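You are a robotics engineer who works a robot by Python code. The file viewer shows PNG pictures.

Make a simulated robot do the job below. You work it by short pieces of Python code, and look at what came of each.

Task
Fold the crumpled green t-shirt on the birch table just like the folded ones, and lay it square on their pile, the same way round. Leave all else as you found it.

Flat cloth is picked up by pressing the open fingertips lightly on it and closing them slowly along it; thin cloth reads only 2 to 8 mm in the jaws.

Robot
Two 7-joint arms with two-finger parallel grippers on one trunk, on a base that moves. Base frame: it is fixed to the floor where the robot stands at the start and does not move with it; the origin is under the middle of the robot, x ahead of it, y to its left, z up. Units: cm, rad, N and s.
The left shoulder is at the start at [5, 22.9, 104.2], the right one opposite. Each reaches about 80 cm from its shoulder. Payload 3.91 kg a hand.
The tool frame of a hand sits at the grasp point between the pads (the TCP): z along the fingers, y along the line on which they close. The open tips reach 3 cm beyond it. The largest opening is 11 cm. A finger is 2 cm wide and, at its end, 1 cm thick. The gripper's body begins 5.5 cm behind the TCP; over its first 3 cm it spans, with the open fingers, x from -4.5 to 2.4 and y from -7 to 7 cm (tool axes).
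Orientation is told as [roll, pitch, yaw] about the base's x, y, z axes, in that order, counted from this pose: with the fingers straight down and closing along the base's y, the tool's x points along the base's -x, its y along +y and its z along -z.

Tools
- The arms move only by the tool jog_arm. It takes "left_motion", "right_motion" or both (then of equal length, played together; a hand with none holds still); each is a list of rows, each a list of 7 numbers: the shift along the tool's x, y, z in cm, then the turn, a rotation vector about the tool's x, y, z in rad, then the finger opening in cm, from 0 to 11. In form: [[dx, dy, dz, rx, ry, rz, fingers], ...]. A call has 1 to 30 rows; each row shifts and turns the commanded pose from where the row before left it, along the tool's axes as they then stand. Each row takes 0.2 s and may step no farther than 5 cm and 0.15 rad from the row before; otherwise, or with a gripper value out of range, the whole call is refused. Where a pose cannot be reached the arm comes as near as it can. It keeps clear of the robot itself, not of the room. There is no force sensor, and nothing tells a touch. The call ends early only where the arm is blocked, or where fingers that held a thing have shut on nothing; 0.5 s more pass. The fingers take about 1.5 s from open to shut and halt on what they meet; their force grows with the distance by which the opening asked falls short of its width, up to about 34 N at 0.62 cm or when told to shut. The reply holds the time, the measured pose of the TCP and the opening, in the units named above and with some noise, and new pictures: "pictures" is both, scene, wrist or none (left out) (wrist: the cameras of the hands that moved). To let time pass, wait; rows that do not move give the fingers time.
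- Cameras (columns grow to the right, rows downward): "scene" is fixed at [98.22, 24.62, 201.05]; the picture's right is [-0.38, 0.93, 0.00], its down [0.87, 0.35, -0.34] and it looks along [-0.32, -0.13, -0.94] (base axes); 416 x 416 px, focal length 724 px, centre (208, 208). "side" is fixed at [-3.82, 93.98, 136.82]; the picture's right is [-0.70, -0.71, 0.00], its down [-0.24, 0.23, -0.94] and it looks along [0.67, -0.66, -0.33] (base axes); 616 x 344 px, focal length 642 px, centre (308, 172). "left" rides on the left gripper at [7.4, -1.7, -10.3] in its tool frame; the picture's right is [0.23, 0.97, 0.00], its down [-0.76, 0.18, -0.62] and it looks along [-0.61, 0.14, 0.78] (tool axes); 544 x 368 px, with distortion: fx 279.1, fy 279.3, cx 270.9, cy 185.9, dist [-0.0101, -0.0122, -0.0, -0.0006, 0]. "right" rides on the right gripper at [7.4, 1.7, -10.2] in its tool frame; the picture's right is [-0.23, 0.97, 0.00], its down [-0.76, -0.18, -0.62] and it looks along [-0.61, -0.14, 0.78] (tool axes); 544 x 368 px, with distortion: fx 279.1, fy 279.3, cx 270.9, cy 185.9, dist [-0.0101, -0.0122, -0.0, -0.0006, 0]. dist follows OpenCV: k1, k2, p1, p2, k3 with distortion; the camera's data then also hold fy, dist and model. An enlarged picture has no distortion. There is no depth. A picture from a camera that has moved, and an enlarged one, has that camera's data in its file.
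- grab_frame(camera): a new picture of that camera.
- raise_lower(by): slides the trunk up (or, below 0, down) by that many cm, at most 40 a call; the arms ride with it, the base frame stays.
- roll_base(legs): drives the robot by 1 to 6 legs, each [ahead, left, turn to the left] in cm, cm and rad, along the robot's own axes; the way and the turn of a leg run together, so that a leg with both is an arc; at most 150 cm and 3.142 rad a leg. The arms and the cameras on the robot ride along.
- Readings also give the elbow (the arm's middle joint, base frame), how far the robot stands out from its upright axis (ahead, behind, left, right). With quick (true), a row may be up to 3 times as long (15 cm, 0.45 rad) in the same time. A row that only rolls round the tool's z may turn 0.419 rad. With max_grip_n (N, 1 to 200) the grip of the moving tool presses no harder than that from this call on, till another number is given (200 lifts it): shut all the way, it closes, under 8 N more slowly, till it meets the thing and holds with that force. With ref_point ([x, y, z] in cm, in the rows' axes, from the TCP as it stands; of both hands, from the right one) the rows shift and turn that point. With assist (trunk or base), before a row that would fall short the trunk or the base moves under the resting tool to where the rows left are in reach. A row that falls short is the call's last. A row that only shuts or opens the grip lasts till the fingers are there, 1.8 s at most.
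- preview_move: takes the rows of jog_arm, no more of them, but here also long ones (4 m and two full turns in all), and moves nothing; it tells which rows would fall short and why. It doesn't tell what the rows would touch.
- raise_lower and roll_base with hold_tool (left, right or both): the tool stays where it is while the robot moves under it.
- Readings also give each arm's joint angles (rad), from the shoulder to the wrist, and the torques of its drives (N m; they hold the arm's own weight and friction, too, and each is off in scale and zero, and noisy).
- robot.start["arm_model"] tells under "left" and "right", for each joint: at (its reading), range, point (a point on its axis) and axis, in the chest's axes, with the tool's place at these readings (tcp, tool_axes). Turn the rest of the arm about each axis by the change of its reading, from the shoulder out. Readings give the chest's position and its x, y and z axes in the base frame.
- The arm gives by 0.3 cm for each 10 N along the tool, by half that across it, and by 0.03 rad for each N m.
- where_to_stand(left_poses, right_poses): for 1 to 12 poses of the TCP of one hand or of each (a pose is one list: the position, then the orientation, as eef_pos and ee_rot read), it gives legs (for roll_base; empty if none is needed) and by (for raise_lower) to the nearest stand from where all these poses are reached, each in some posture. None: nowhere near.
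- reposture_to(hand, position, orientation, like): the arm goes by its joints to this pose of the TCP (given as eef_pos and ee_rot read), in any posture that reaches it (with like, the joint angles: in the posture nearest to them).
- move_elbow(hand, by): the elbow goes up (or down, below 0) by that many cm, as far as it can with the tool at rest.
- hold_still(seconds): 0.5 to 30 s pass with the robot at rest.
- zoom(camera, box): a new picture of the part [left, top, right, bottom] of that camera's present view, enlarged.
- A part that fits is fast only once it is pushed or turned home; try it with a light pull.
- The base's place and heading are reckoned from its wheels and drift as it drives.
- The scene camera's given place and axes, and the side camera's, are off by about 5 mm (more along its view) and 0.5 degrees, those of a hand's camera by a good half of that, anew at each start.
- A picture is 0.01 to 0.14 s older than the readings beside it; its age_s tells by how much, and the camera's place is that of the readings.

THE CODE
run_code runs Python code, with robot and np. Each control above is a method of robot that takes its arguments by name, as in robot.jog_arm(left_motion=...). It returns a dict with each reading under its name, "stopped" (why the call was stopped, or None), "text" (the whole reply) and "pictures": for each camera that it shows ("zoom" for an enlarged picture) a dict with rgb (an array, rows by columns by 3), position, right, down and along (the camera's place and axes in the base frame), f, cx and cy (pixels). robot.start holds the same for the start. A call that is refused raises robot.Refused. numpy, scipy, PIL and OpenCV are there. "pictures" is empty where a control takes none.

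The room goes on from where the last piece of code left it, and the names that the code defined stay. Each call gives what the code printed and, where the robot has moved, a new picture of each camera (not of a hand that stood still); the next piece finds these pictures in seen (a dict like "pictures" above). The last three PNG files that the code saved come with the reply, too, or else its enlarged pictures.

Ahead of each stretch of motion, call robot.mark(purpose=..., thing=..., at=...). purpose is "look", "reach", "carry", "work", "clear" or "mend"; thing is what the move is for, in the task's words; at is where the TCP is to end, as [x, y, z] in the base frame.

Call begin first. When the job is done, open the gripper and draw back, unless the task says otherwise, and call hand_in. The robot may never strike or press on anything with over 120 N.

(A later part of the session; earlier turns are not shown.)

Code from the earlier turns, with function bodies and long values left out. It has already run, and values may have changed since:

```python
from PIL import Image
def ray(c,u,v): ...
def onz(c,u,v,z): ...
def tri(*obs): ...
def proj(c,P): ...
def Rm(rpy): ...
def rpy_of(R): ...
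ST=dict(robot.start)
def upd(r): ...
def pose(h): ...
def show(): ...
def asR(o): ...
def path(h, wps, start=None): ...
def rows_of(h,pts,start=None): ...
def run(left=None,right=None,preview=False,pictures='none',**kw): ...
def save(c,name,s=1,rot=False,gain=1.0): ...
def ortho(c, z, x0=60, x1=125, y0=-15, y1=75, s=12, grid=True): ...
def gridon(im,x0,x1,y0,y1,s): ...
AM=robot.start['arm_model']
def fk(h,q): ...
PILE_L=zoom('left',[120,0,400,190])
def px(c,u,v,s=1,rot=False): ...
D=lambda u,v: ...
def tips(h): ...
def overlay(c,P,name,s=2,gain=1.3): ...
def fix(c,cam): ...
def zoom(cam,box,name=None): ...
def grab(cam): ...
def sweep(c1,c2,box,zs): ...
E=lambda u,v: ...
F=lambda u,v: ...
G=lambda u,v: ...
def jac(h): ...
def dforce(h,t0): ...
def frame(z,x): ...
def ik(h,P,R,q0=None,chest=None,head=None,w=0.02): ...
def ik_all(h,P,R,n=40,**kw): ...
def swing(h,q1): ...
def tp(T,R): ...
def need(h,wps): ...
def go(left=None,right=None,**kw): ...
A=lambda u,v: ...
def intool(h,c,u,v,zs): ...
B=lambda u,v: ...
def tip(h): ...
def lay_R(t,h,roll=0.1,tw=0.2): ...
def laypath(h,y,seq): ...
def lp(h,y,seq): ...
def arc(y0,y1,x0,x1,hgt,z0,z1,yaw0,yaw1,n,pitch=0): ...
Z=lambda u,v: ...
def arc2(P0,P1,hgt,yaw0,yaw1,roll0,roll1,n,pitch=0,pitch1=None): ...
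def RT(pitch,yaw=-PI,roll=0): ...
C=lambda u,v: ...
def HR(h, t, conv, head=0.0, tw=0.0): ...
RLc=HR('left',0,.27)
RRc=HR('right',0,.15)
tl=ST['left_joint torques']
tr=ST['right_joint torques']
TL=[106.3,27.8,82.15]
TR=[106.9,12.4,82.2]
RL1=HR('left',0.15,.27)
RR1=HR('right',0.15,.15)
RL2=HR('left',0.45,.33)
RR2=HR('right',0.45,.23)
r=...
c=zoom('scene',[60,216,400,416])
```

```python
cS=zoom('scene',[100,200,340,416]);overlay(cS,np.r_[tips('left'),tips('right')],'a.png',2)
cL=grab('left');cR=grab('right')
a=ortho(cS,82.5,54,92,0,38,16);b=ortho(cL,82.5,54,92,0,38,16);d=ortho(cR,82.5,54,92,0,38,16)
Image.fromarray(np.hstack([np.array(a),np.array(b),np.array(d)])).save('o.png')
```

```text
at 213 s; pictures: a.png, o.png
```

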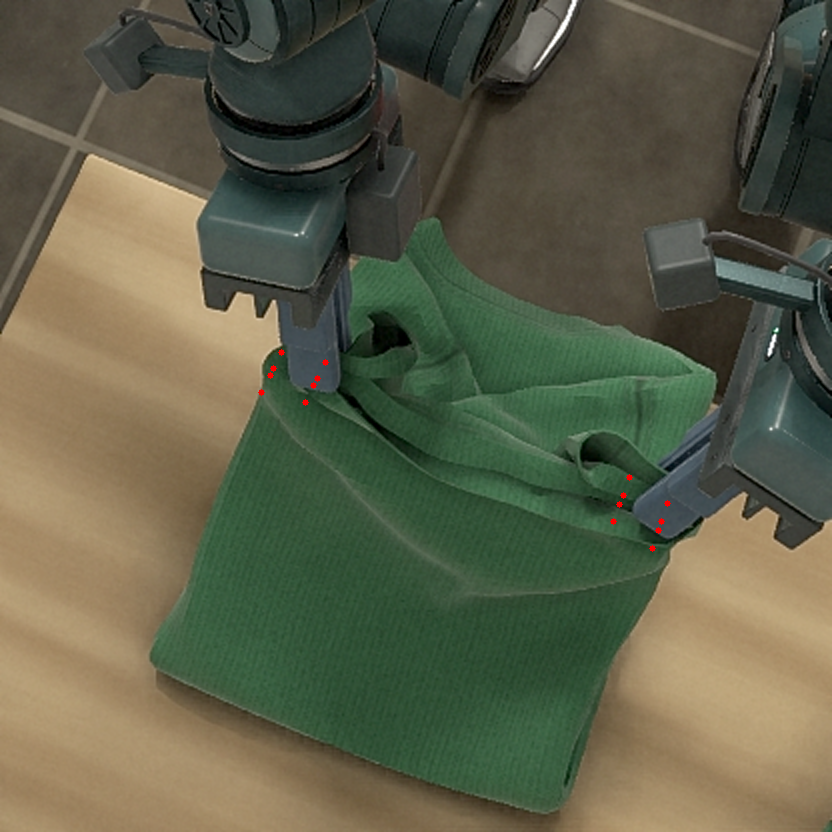

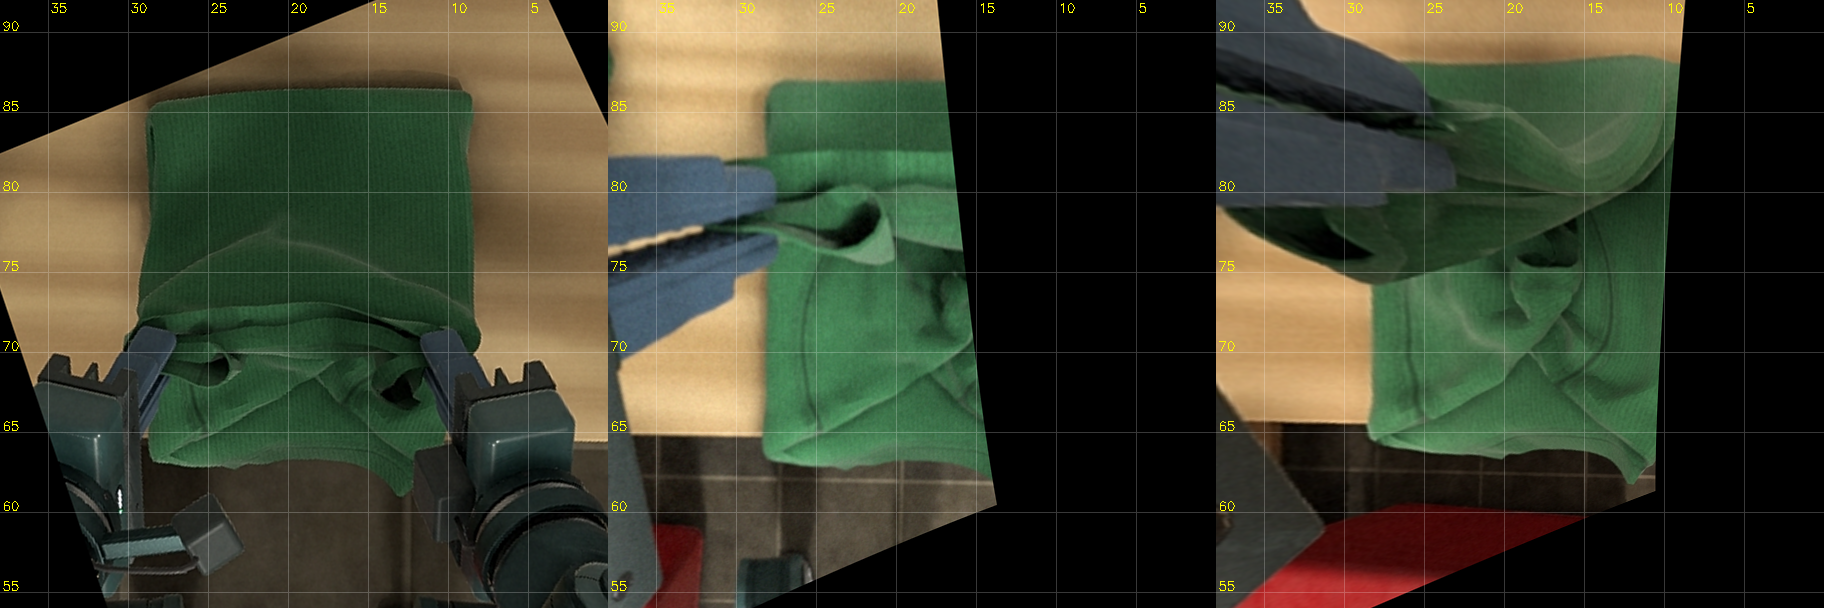

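```python
a=ortho(PILE_L,87.3,64,104,32,72,22)
Image.fromarray(np.array(a)).save('a.png')
c=zoom('side',[10,235,130,344]);save(c,'b.png',1.6,gain=1.6)
c=zoom('side',[90,225,210,335]);save(c,'c.png',1.6,gain=1.6)
```

```text
at 216 s; pictures: a.png, b.png, c.png
```

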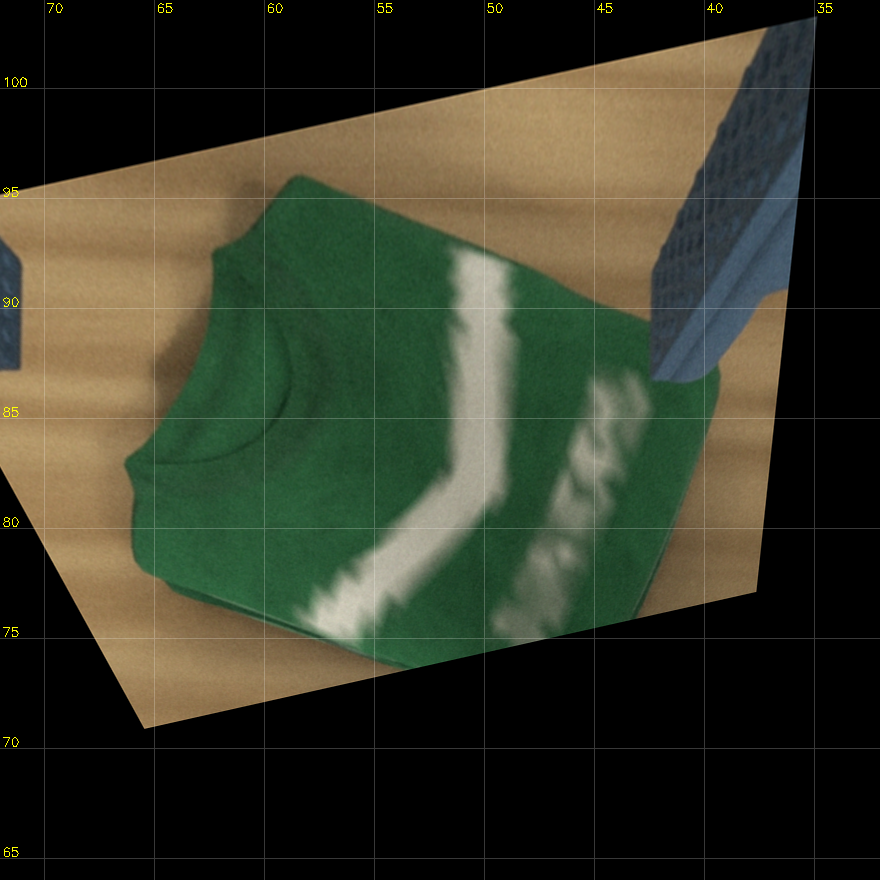

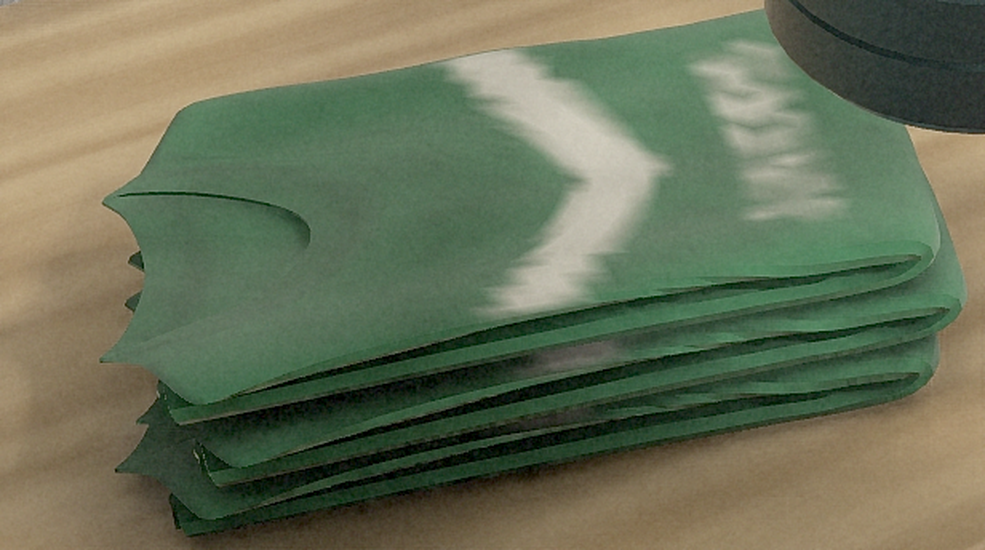

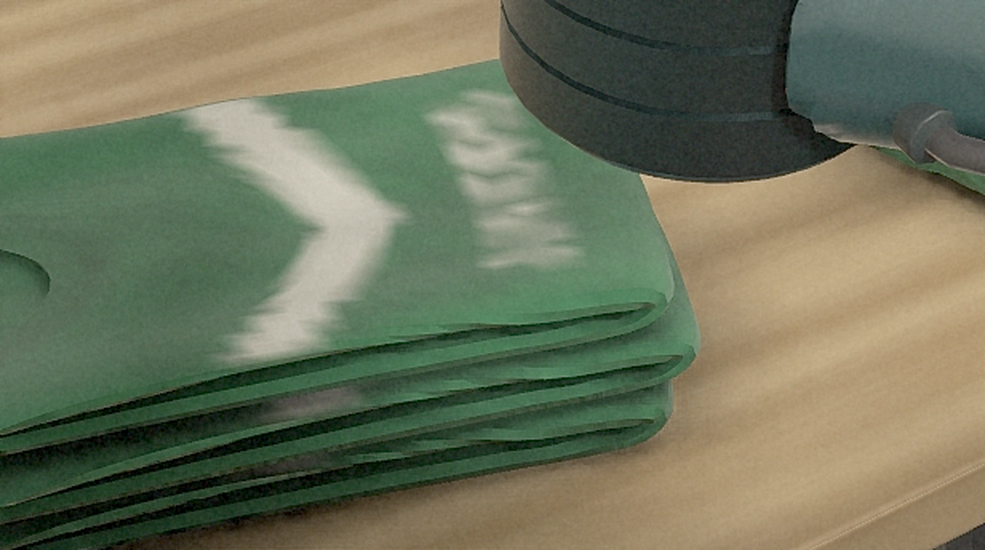

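```python
RL3=HR('left',0.75,.45);RR3=HR('right',0.75,.35)
for t in (0.75,0.85,1.0):
  for cl,cr in((.45,.35),(.3,.2),(.55,.5)):
    print(t,cl,cr,ik('left',tp([64,26.4,84.5],HR('left',t,cl)),HR('left',t,cl)),ik('right',tp([64,10.6,84.5],HR('right',t,cr)),HR('right',t,cr)))
Wl=[(tp([69,26.8,92],HR('left',.6,.39)),HR('left',.6,.39),0,2),(tp([64.5,26.4,85.5],RL3),RL3,0,4)]
Wr=[(tp([69,11,92],HR('right',.6,.29)),HR('right',.6,.29),0,2),(tp([64.3,10.6,85.5],RR3),RR3,0,4)]
go(left=Wl,right=Wr,preview=True);print(AM['right']['range'])
```

```text
0.75 0.45 0.35 (array([ 1.32,  0.98, -1.57,  2.32, -2.5 ,  0.94, -0.14]), 0.0, 0.0, array([ 42.,  65., 101.])) (array([ 1.16,  0.8 , -1.38,  2.3 , -2.54,  1.22,  2.97]), 0.0, 0.0, array([ 44., -26.,  97.]))
0.75 0.3 0.2 (array([ 1.4 ,  0.87, -1.63,  2.33, -2.52,  1.17, -0.02]), 0.0, 0.0, array([ 45.,  63., 102.])) (array([ 1.1 ,  0.66, -1.31,  2.28, -2.6 ,  1.5 ,  2.97]), 0.0, 0.0, array([ 46., -23.,  95.]))
0.75 0.55 0.5 (array([ 1.28,  1.04, -1.55,  2.3 , -2.45,  0.78, -0.23]), 0.0, 0.0, array([ 41.,  66., 101.])) (array([ 1.28,  0.91, -1.53,  2.29, -2.49,  0.92,  2.97]), 0.0, 0.0, array([ 43., -29., 100.]))
0.85 0.45 0.35 (array([ 1.24,  0.99, -1.56,  2.36, -2.69,  0.95, -0.1 ]), 0.0, 0.0, array([ 42.,  65., 100.])) (array([ 1.07,  0.8 , -1.36,  2.34, -2.71,  1.23,  2.97]), 0.0, 0.0, array([ 44., -26.,  95.]))
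0.85 0.3 0.2 (array([ 1.33,  0.87, -1.63,  2.37, -2.71,  1.2 ,  0.01]), 0.0, 0.0, array([ 45.,  63., 101.])) (array([ 1.04,  0.67, -1.32,  2.32, -2.77,  1.5 ,  2.97]), 0.0, 0.0, array([ 45., -23.,  93.]))
0.85 0.55 0.5 (array([ 1.19,  1.05, -1.51,  2.33, -2.64,  0.78, -0.19]), 0.0, 0.0, array([ 40.,  66., 100.])) (array([ 1.15,  0.92, -1.46,  2.32, -2.67,  0.93,  2.97]), 0.0, 0.0, array([ 42., -29.,  98.]))
1.0 0.45 0.35 (array([ 0.35,  0.74, -0.69,  2.38, -2.83,  1.09, -0.69]), 0.0, 0.0, array([34., 60., 84.])) (array([ 1.05,  0.82, -1.39,  2.36, -2.83,  1.2 ,  2.97]), 0.4, 0.07, array([ 43., -27.,  95.]))
1.0 0.3 0.2 (array([ 1.28,  0.87, -1.62,  2.39, -2.83,  1.22, -0.  ]), 0.4, 0.07, array([ 44.,  63., 100.])) (array([ 1.06,  0.69, -1.37,  2.34, -2.83,  1.45,  2.97]), 0.5, 0.1, array([ 45., -24.,  94.]))
1.0 0.55 0.5 (array([ 0.73,  1.01, -1.11,  2.36, -2.83,  0.81, -0.36]), 0.0, 0.0, array([37., 66., 93.])) (array([ 0.52,  0.78, -0.88,  2.35, -2.83,  1.02,  2.57]), 0.0, 0.0, array([ 36., -26.,  86.]))
every row is in reach
[[-1.15192, 2.96706], [-0.40143, 2.56563], [-2.56563, 2.56563], [0.03491, 2.51327], [-2.86234, 2.86234], [-2.00713, 2.00713], [-3.00197, 3.00197]]
at 216 s; pictures: scene, side
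```

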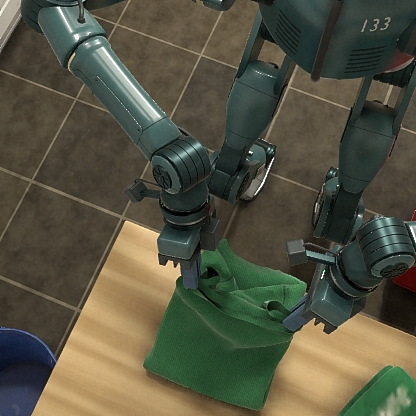

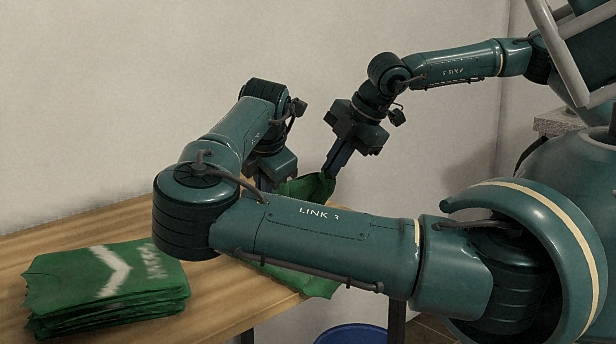

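```python
robot.mark(purpose='work',thing='green t-shirt, half fold',at=list(tp([64.5,26.4,85.5],RL3).round(1)))
r=go(left=Wl,right=Wr);show();print(tip('left'),tip('right'))
tl=ST['left_joint torques'];tr=ST['right_joint torques']
cS=zoom('scene',[100,200,340,416]);cL=grab('left');cR=grab('right')
a=ortho(cS,83.5,54,92,0,38,16);b=ortho(cL,83.5,54,92,0,38,16);d=ortho(cR,83.5,54,92,0,38,16)
Image.fromarray(np.hstack([np.array(a),np.array(b),np.array(d)])).save('o.png')
Image.fromarray(np.hstack([cL['rgb'],cR['rgb']])).resize((1904,644),Image.LANCZOS).save('w.png')
c=zoom('side',[210,200,400,330]); save(c,'s.png',1.5,gain=1.4)
```

```text
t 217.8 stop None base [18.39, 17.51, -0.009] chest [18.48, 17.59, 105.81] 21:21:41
left [62.6, 27.74, 87.44] [-0.8, 0.328, 1.253] gap 0.49 q [1.471, 0.974, -1.691, 2.313, -2.457, 0.897, -0.096] el [42.9, 64.8, 103.69]
right [62.31, 9.53, 87.53] [-0.78, -0.255, 1.815] gap 0.42 q [1.264, 0.806, -1.45, 2.297, -2.494, 1.196, 3.009] el [45.01, -26.59, 99.2]
[64.43390729 26.42791807 85.46130723] [64.22716637 10.56213693 85.46622519]
at 219 s; pictures: scene, right, left, side, o.png, w.png, s.png
```

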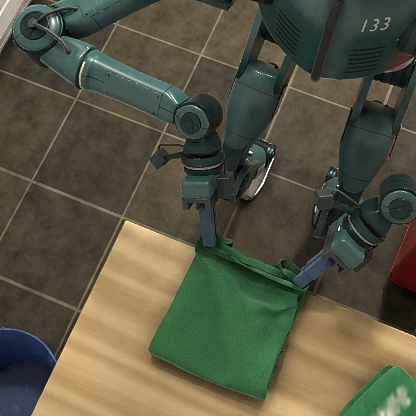

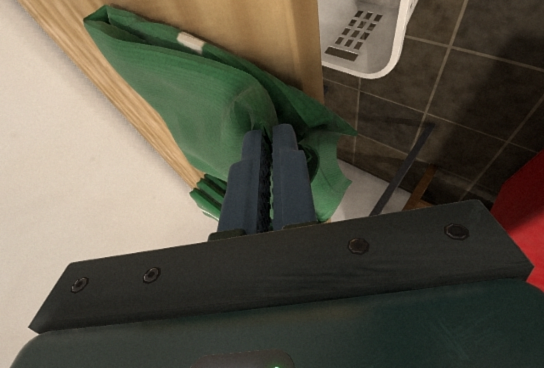

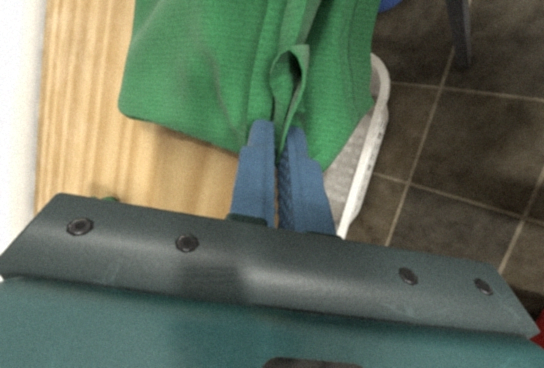

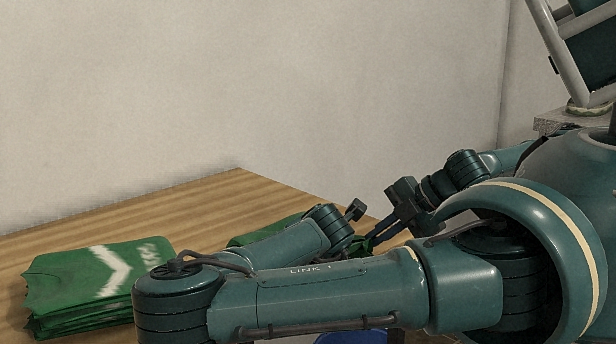

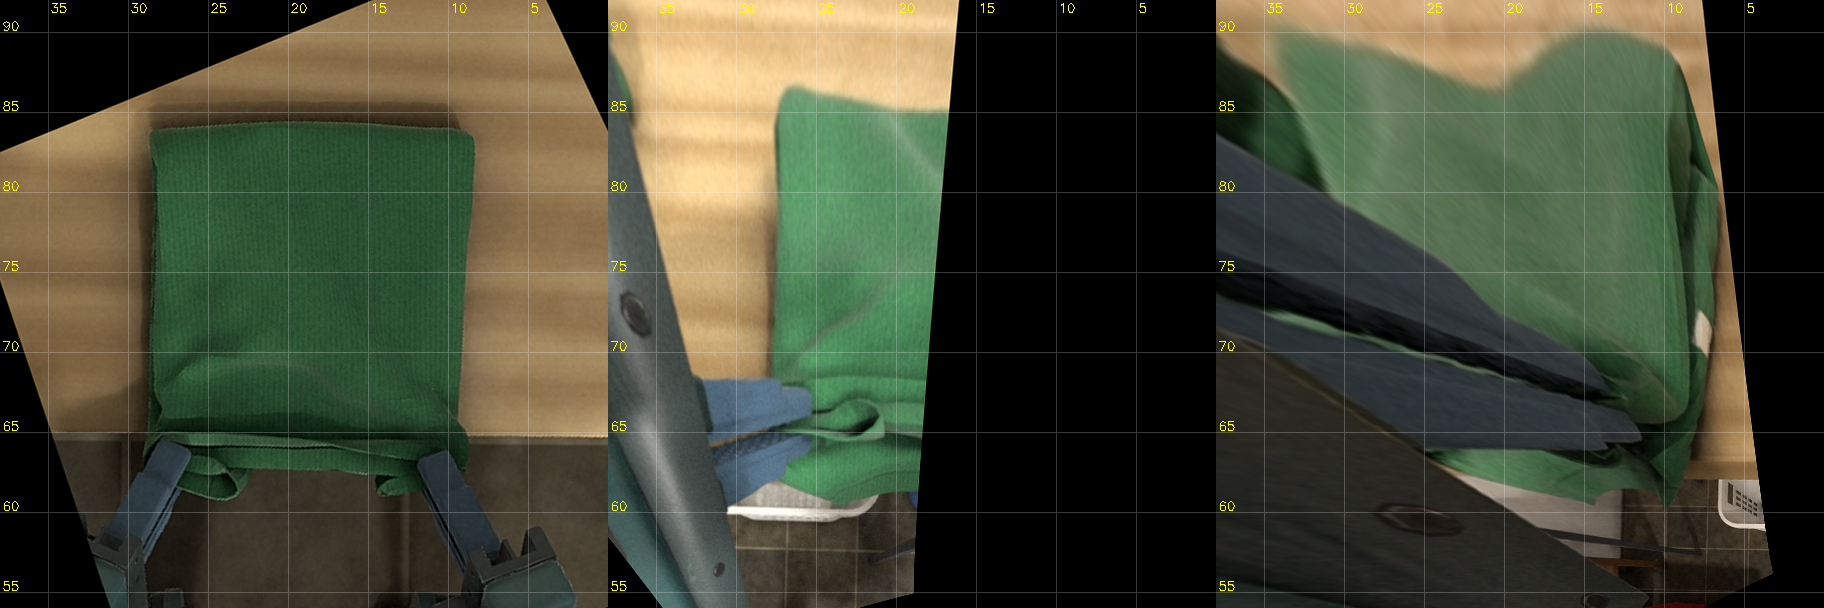

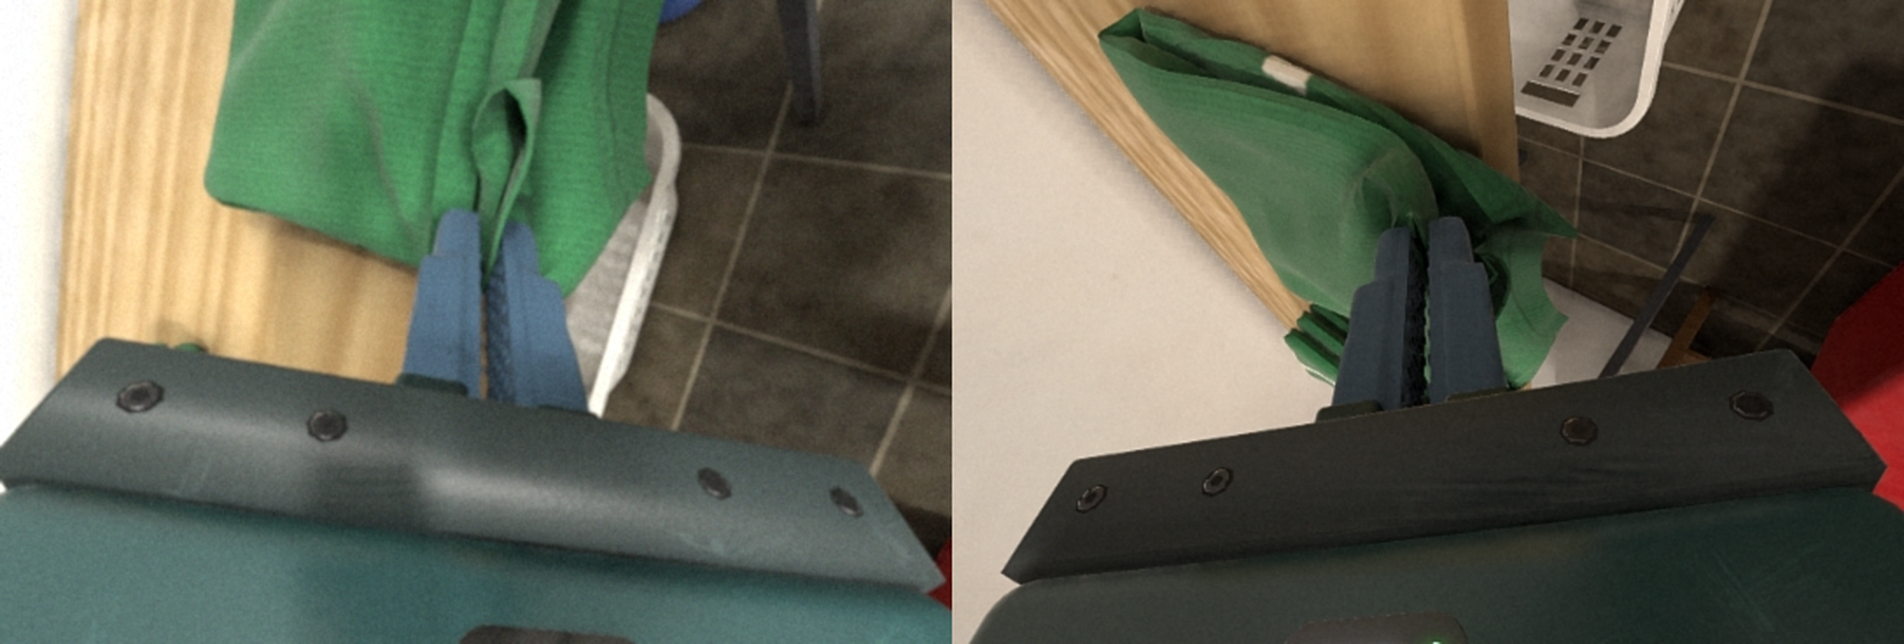

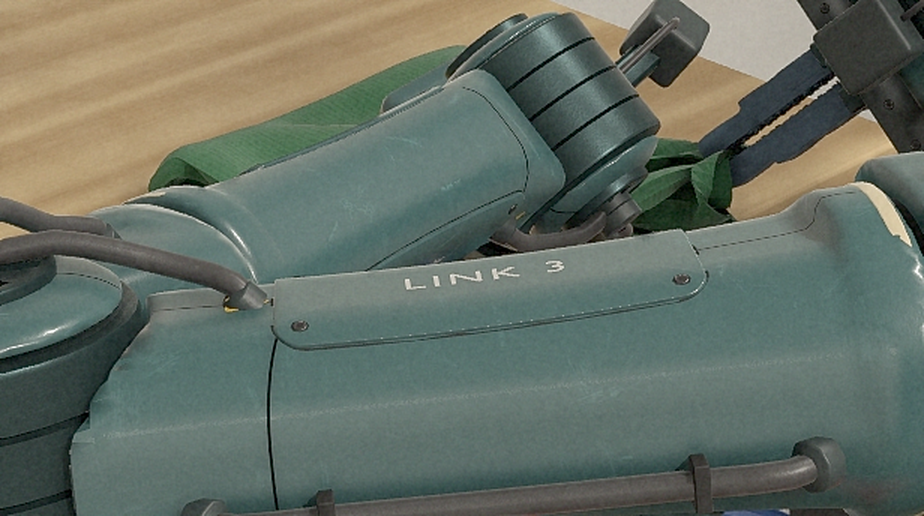

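```python
def up(h,U,g,t=0.75,conv=None,n=1):
    # waypoint with the upper finger's inner tip edge at U
    conv=(.45 if h=='left' else .35) if conv is None else conv
    R=HR(h,t,conv);d=np.array([np.cos(t),0,np.sin(t)])
    return (tp(np.array(U,float)-d*g/2,R),R,g,n)
Wl=[up('left',[64.4,26.4,85.3],1.6,n=2),up('left',[63.3,26.6,87.0],3,n=2),up('left',[66.5,26.6,88.2],9,n=5),up('left',[67.2,26.5,86],9,n=2)]
Wr=[up('right',[64.2,10.6,85.3],1.6,n=2),up('right',[63.1,10.4,87.0],3,n=2),up('right',[66.5,10.4,88.2],9,n=5),up('right',[67.2,10.4,86],9,n=2)]
go(left=Wl+[up('left',[67.2,26.5,83],9,n=2),up('left',[65.3,26.5,83],9,n=2),up('left',[65.3,26.5,83],0,n=4)],right=Wr+[up('right',[67.2,10.4,83],9,n=2),up('right',[65.3,10.4,83],9,n=2),up('right',[65.3,10.4,83],0,n=4)],preview=True)
w=up('right',[65.3,10.4,83],9);print(ik('right',w[0],w[1]));w=up('left',[65.3,26.5,83],9);print(ik('left',w[0],w[1]))
```

```text
every row is in reach
(array([ 0.97,  0.81, -1.38,  2.32, -2.72,  1.2 ,  2.97]), 0.0, 0.0, array([ 42., -27.,  93.]))
(array([ 1.29,  0.98, -1.74,  2.33, -2.73,  0.89,  0.01]), 0.0, 0.0, array([ 42.,  65., 100.]))
at 219 s; pictures: scene, side
```

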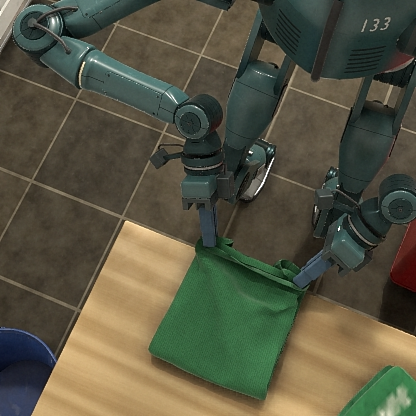

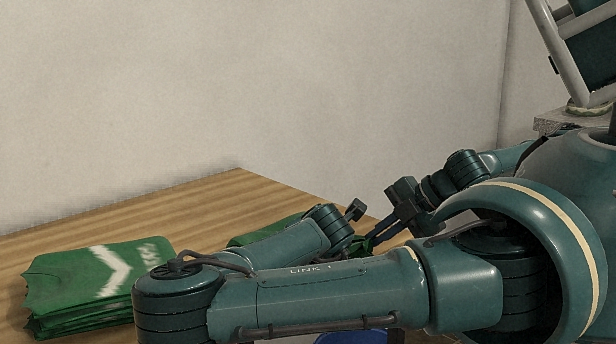

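```python
robot.mark(purpose='reach',thing='green t-shirt, open end of the folded packet',at=[61,27.9,87])
Wl=[up('left',[64.6,26.4,85.4],1.8,n=2),up('left',[64.6,26.4,85.5],2.2,n=1),up('left',[63.5,26.6,87.2],3.2,n=2),up('left',[66.3,26.6,88.2],9,n=5)]
Wr=[up('right',[64.4,10.6,85.4],1.8,n=2),up('right',[64.4,10.6,85.5],2.2,n=1),up('right',[63.3,10.4,87.2],3.2,n=2),up('right',[66.3,10.4,88.2],9,n=5)]
r=go(left=Wl,right=Wr);show()
tl=ST['left_joint torques'];tr=ST['right_joint torques']
def look(z=83.5,x0=54,x1=92,y0=0,y1=38):
    global cS,cL,cR
    cS=zoom('scene',[100,200,340,416]);cL=grab('left');cR=grab('right')
    Image.fromarray(np.array(ortho(cS,z,x0,x1,y0,y1,24))).save('o.png')
    Image.fromarray(np.hstack([cL['rgb'],cR['rgb']])).resize((1904,644),Image.LANCZOS).save('w.png')
look()
c=zoom('side',[280,190,420,300]); save(c,'s.png',1.5,gain=1.4)
```

```text
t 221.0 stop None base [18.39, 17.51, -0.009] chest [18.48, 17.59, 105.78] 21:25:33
left [61.18, 27.86, 87.06] [-0.805, 0.323, 1.25] gap 9.04 q [1.447, 0.993, -1.695, 2.363, -2.508, 0.922, -0.066] el [42.42, 65.11, 103.3]
right [61.11, 9.44, 87.25] [-0.78, -0.253, 1.81] gap 9.01 q [0.984, 0.764, -1.176, 2.339, -2.552, 1.335, 2.868] el [43.19, -25.71, 93.3]
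at 221 s; pictures: scene, right, left, side, o.png, w.png, s.png
```

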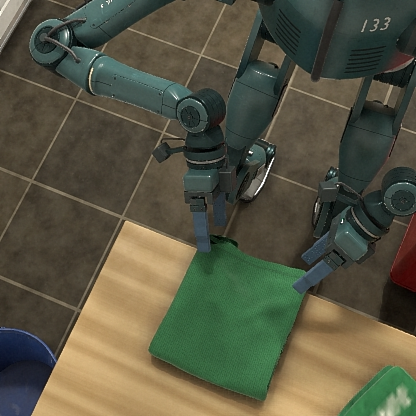

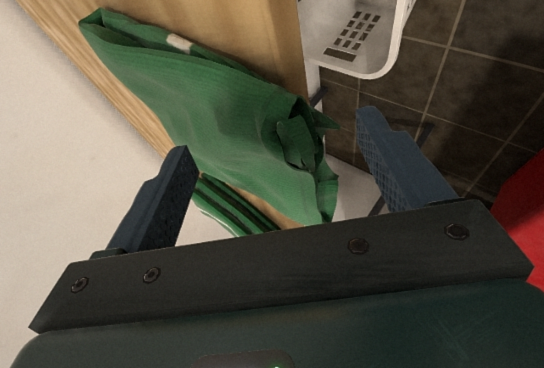

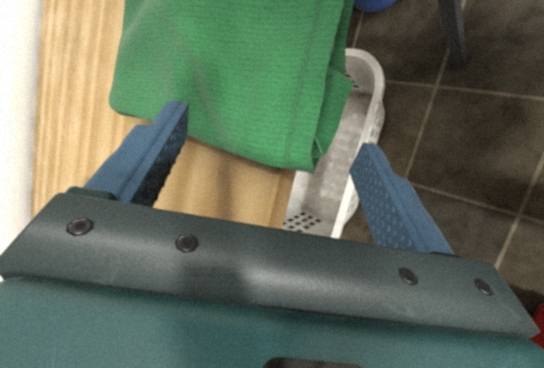

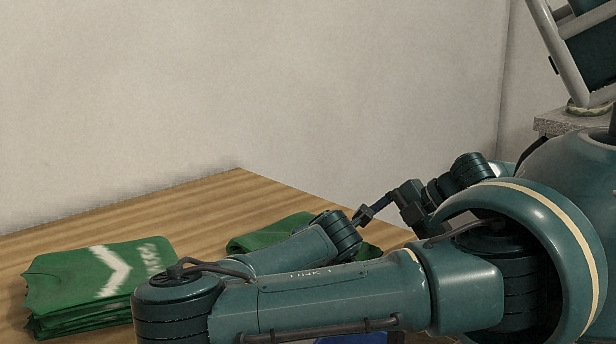

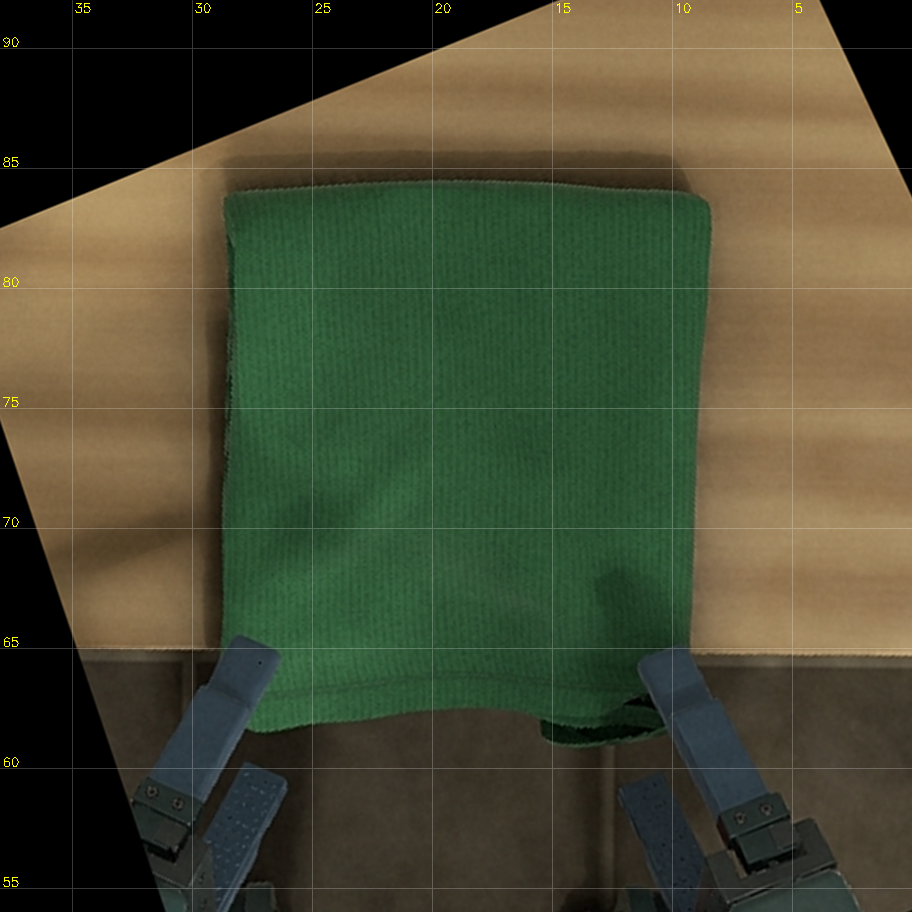

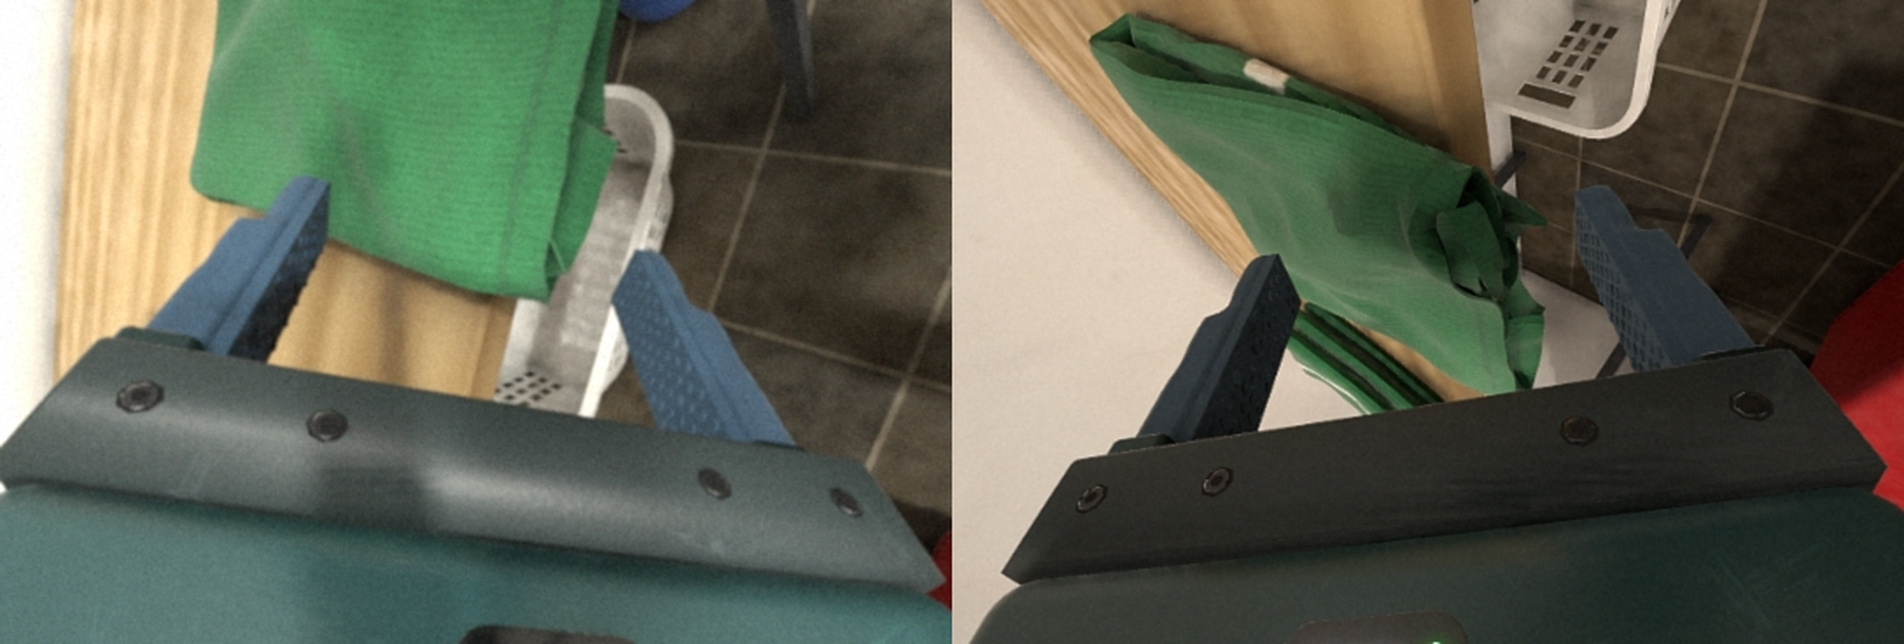

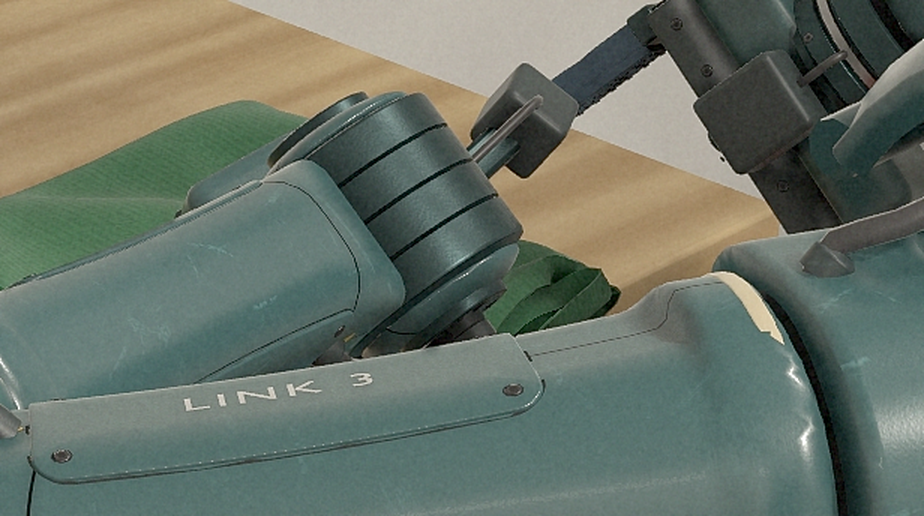

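```python
zR=zoom('right',[240,60,390,230]);save(zR,'a.png',1.5,gain=1.7)
zL=zoom('left',[240,40,400,200]);save(zL,'b.png',1.3,gain=1.2)
a=ortho(cL,81.9,56,76,16,36,30);b=ortho(cR,81.9,56,76,0,20,30)
Image.fromarray(np.hstack([np.array(a),np.array(b)])).save('c.png')
```

```text
at 221 s; pictures: a.png, b.png, c.png
```

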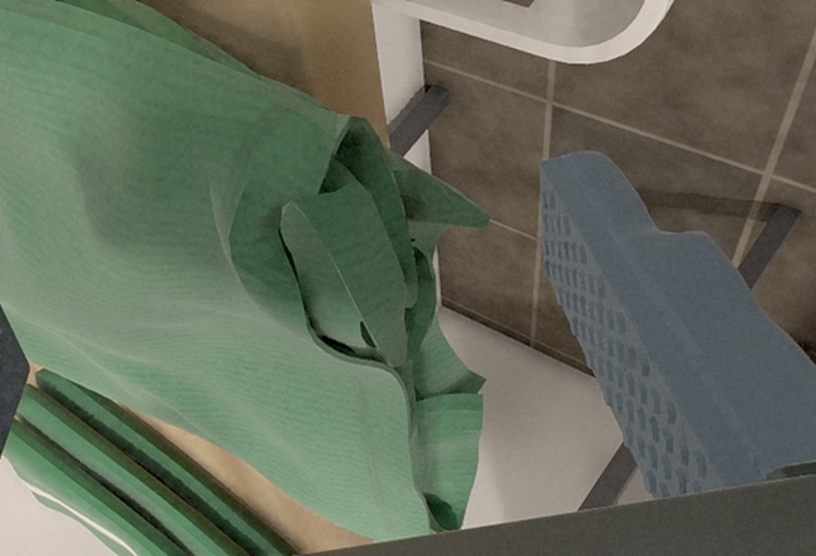

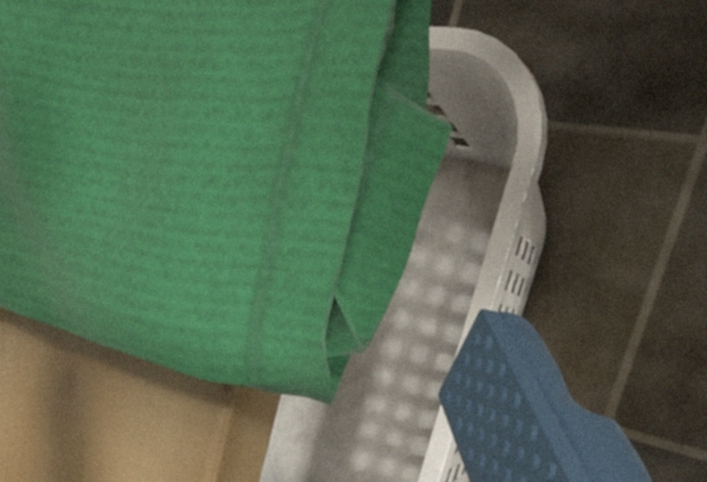

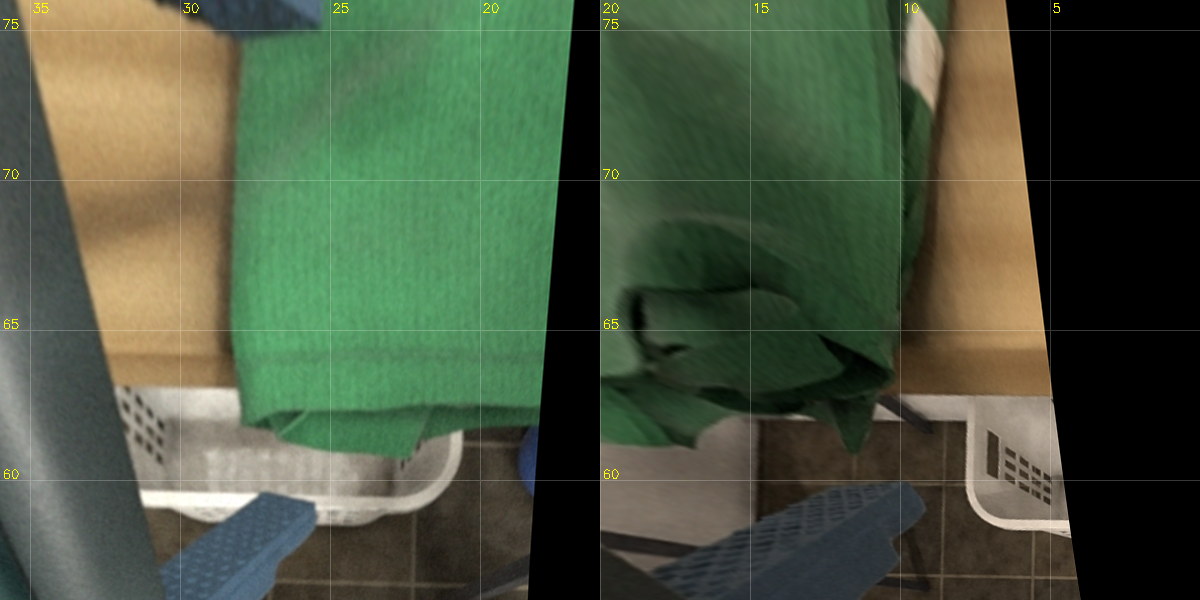

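```python
robot.mark(purpose='reach',thing='green t-shirt, open end of the folded packet',at=[61.7,27.2,82])
YL,YR=26.0,11.1
r=go(left=[up('left',[66.4,YL,85.2],9,n=2),up('left',[66.8,YL,83.15],9,n=3)],right=[up('right',[66.4,YR,85.2],9,n=2),up('right',[66.8,YR,83.15],9,n=3)]);show()
def U(h):
    p,R=pose(h);d=R[:,1]*np.sign(R[2,1]);return (p+3*R[:,2]+d*ST[h+'_finger_gap']/2).round(2)
print(U('left'),U('right'),dforce('left',tl),dforce('right',tr))
look()
```

```text
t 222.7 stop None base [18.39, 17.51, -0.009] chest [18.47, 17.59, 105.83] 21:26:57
left [61.71, 27.37, 82.14] [-0.806, 0.323, 1.25] gap 9.04 q [1.312, 0.948, -1.73, 2.285, -2.693, 0.869, -0.016] el [42.9, 64.3, 100.5]
right [61.63, 10.07, 82.13] [-0.78, -0.251, 1.82] gap 9.01 q [0.771, 0.716, -1.126, 2.258, -2.707, 1.262, 2.772] el [40.79, -24.48, 88.81]
[66.85 26.06 83.26] [66.84 11.13 83.13] [ 2.6 -2.2 -0.2] [ 5.5  1.8 -1.6]
at 223 s; pictures: scene, right, left, side, o.png, w.png
```

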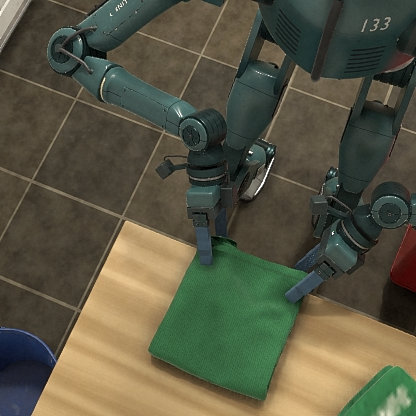

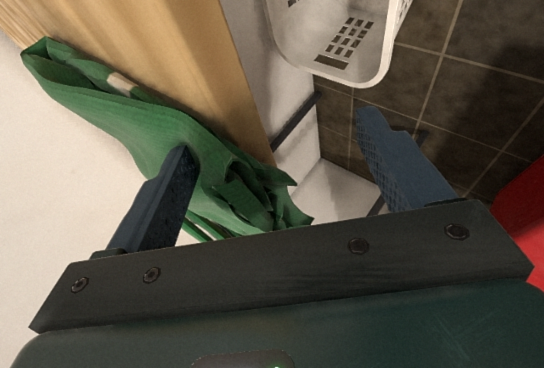

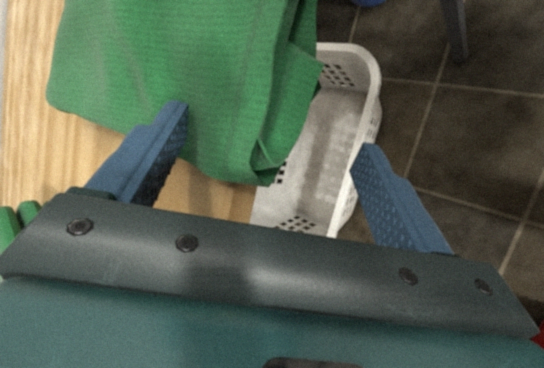

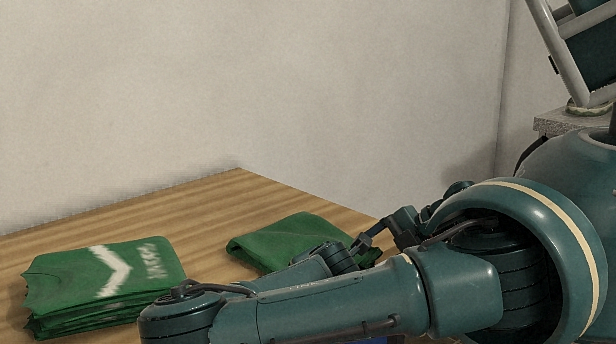

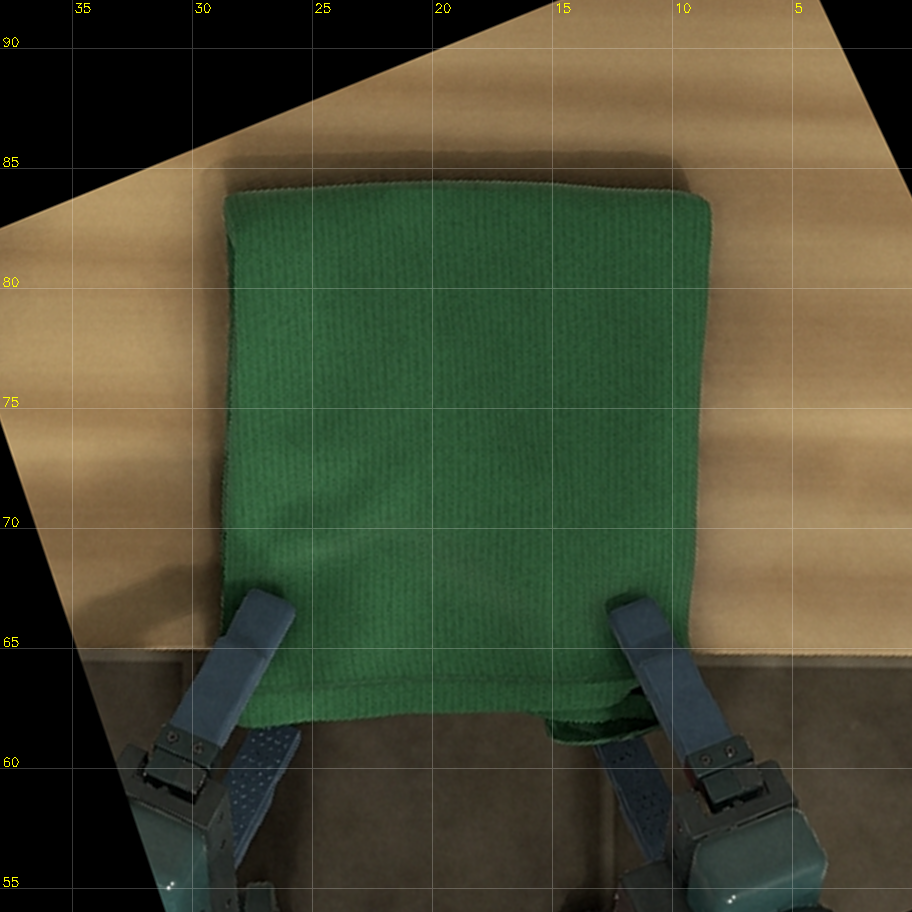

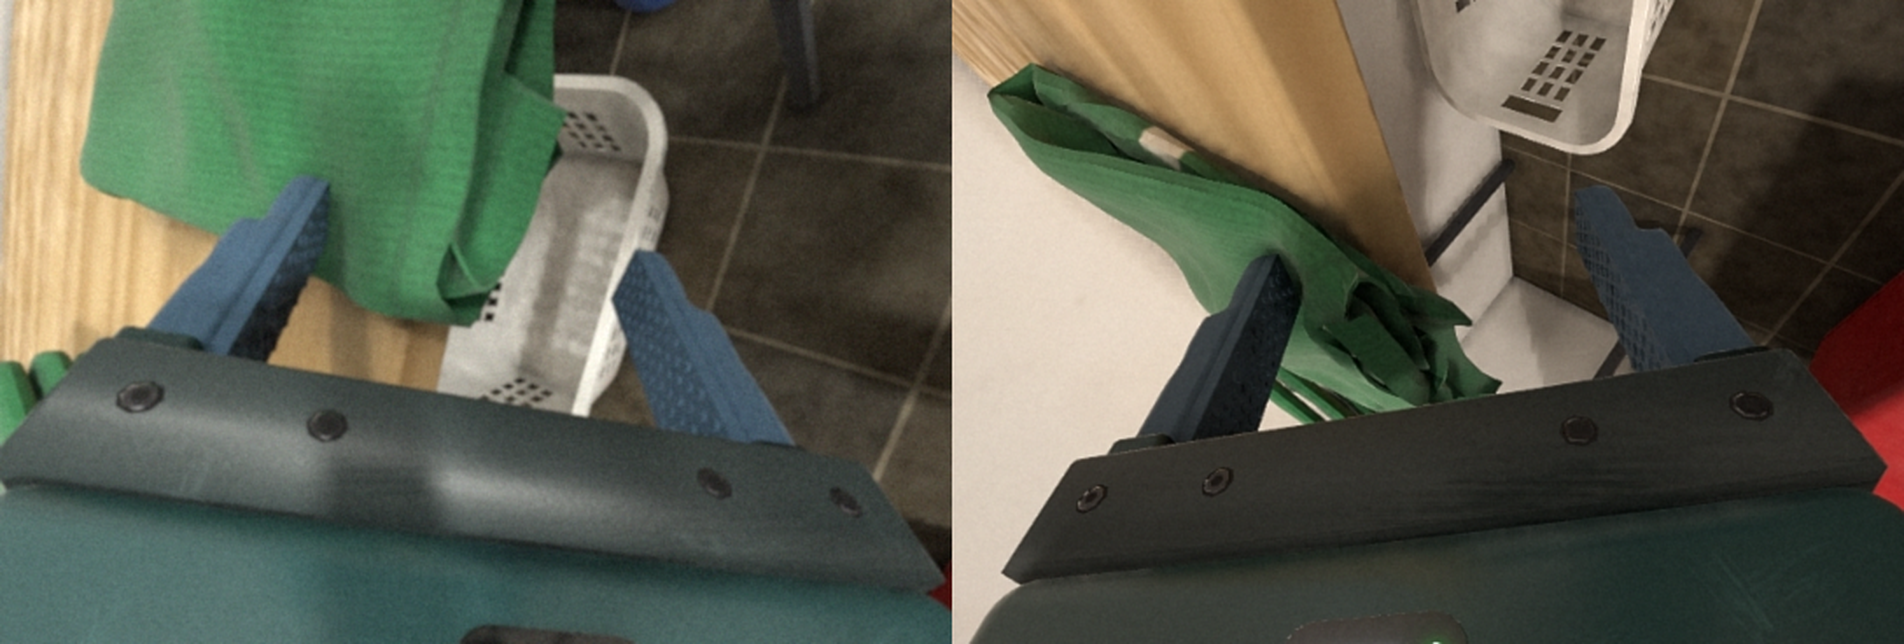

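```python
robot.mark(purpose='work',thing='green t-shirt, slide the packet to the edge',at=[60.1,27.3,81.8])
tl=ST['left_joint torques'];tr=ST['right_joint torques']
r=go(left=[up('left',[66.7,YL,82.8],9,n=2)],right=[up('right',[66.7,YR,82.75],9,n=2)])
print(U('left'),U('right'),dforce('left',tl),dforce('right',tr))
```

```text
[66.7  25.97 82.89] [66.75 11.09 82.79] [ 0.3 -0.1  1. ] [-1.9 -0.9  2.8]
at 224 s; pictures: scene, right, left, side
```

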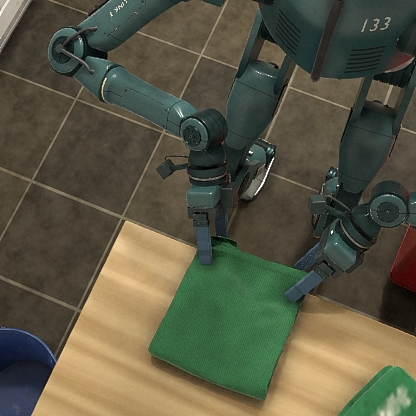

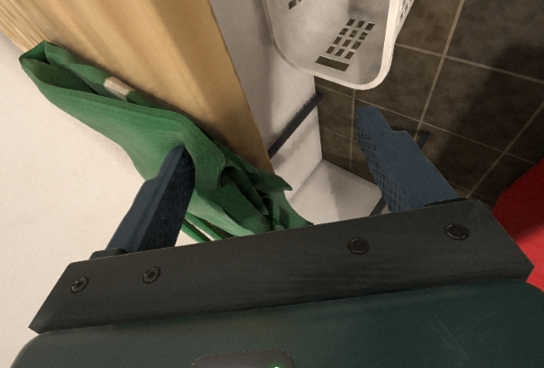

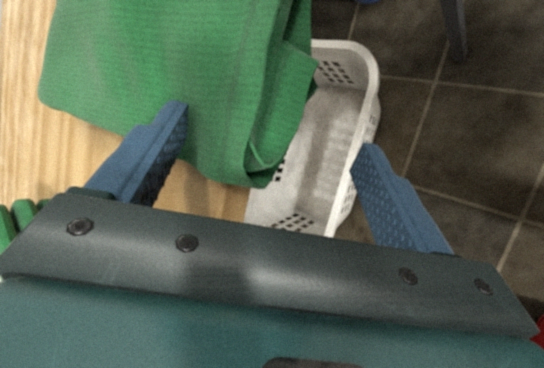

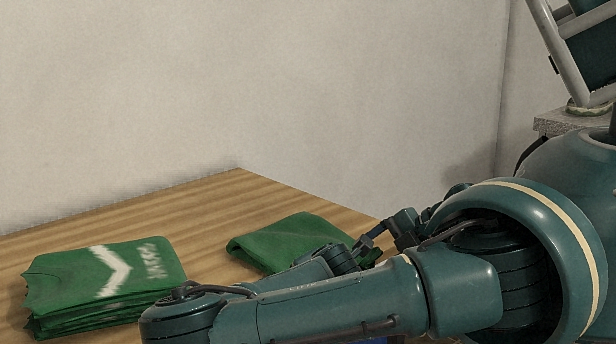

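```python
r=go(left=[up('left',[66.6,YL,82.55],9,n=1),up('left',[65.0,YL,82.55],9,n=4)],right=[up('right',[66.6,YR,82.68],9,n=1),up('right',[65.0,YR,82.68],9,n=4)])
print(U('left'),U('right'),dforce('left',tl),dforce('right',tr));show()
look()
zR=zoom('right',[160,100,390,250]);save(zR,'a.png',1.3,gain=1.7)
```

```text
[65.02 26.03 82.75] [64.95 11.1  82.71] [2.3 0.2 5.4] [-0.1 -0.9  1.8]
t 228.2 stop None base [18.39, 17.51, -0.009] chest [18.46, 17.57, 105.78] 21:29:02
left [59.87, 27.33, 81.59] [-0.81, 0.323, 1.25] gap 9.08 q [1.269, 0.962, -1.73, 2.337, -2.761, 0.904, 0.019] el [42.3, 64.52, 99.7]
right [59.73, 10.09, 81.7] [-0.782, -0.26, 1.813] gap 9.01 q [0.679, 0.71, -1.082, 2.316, -2.766, 1.3, 2.768] el [39.29, -24.4, 87.2]
at 230 s; pictures: scene, right, left, side, o.png, w.png, a.png
```

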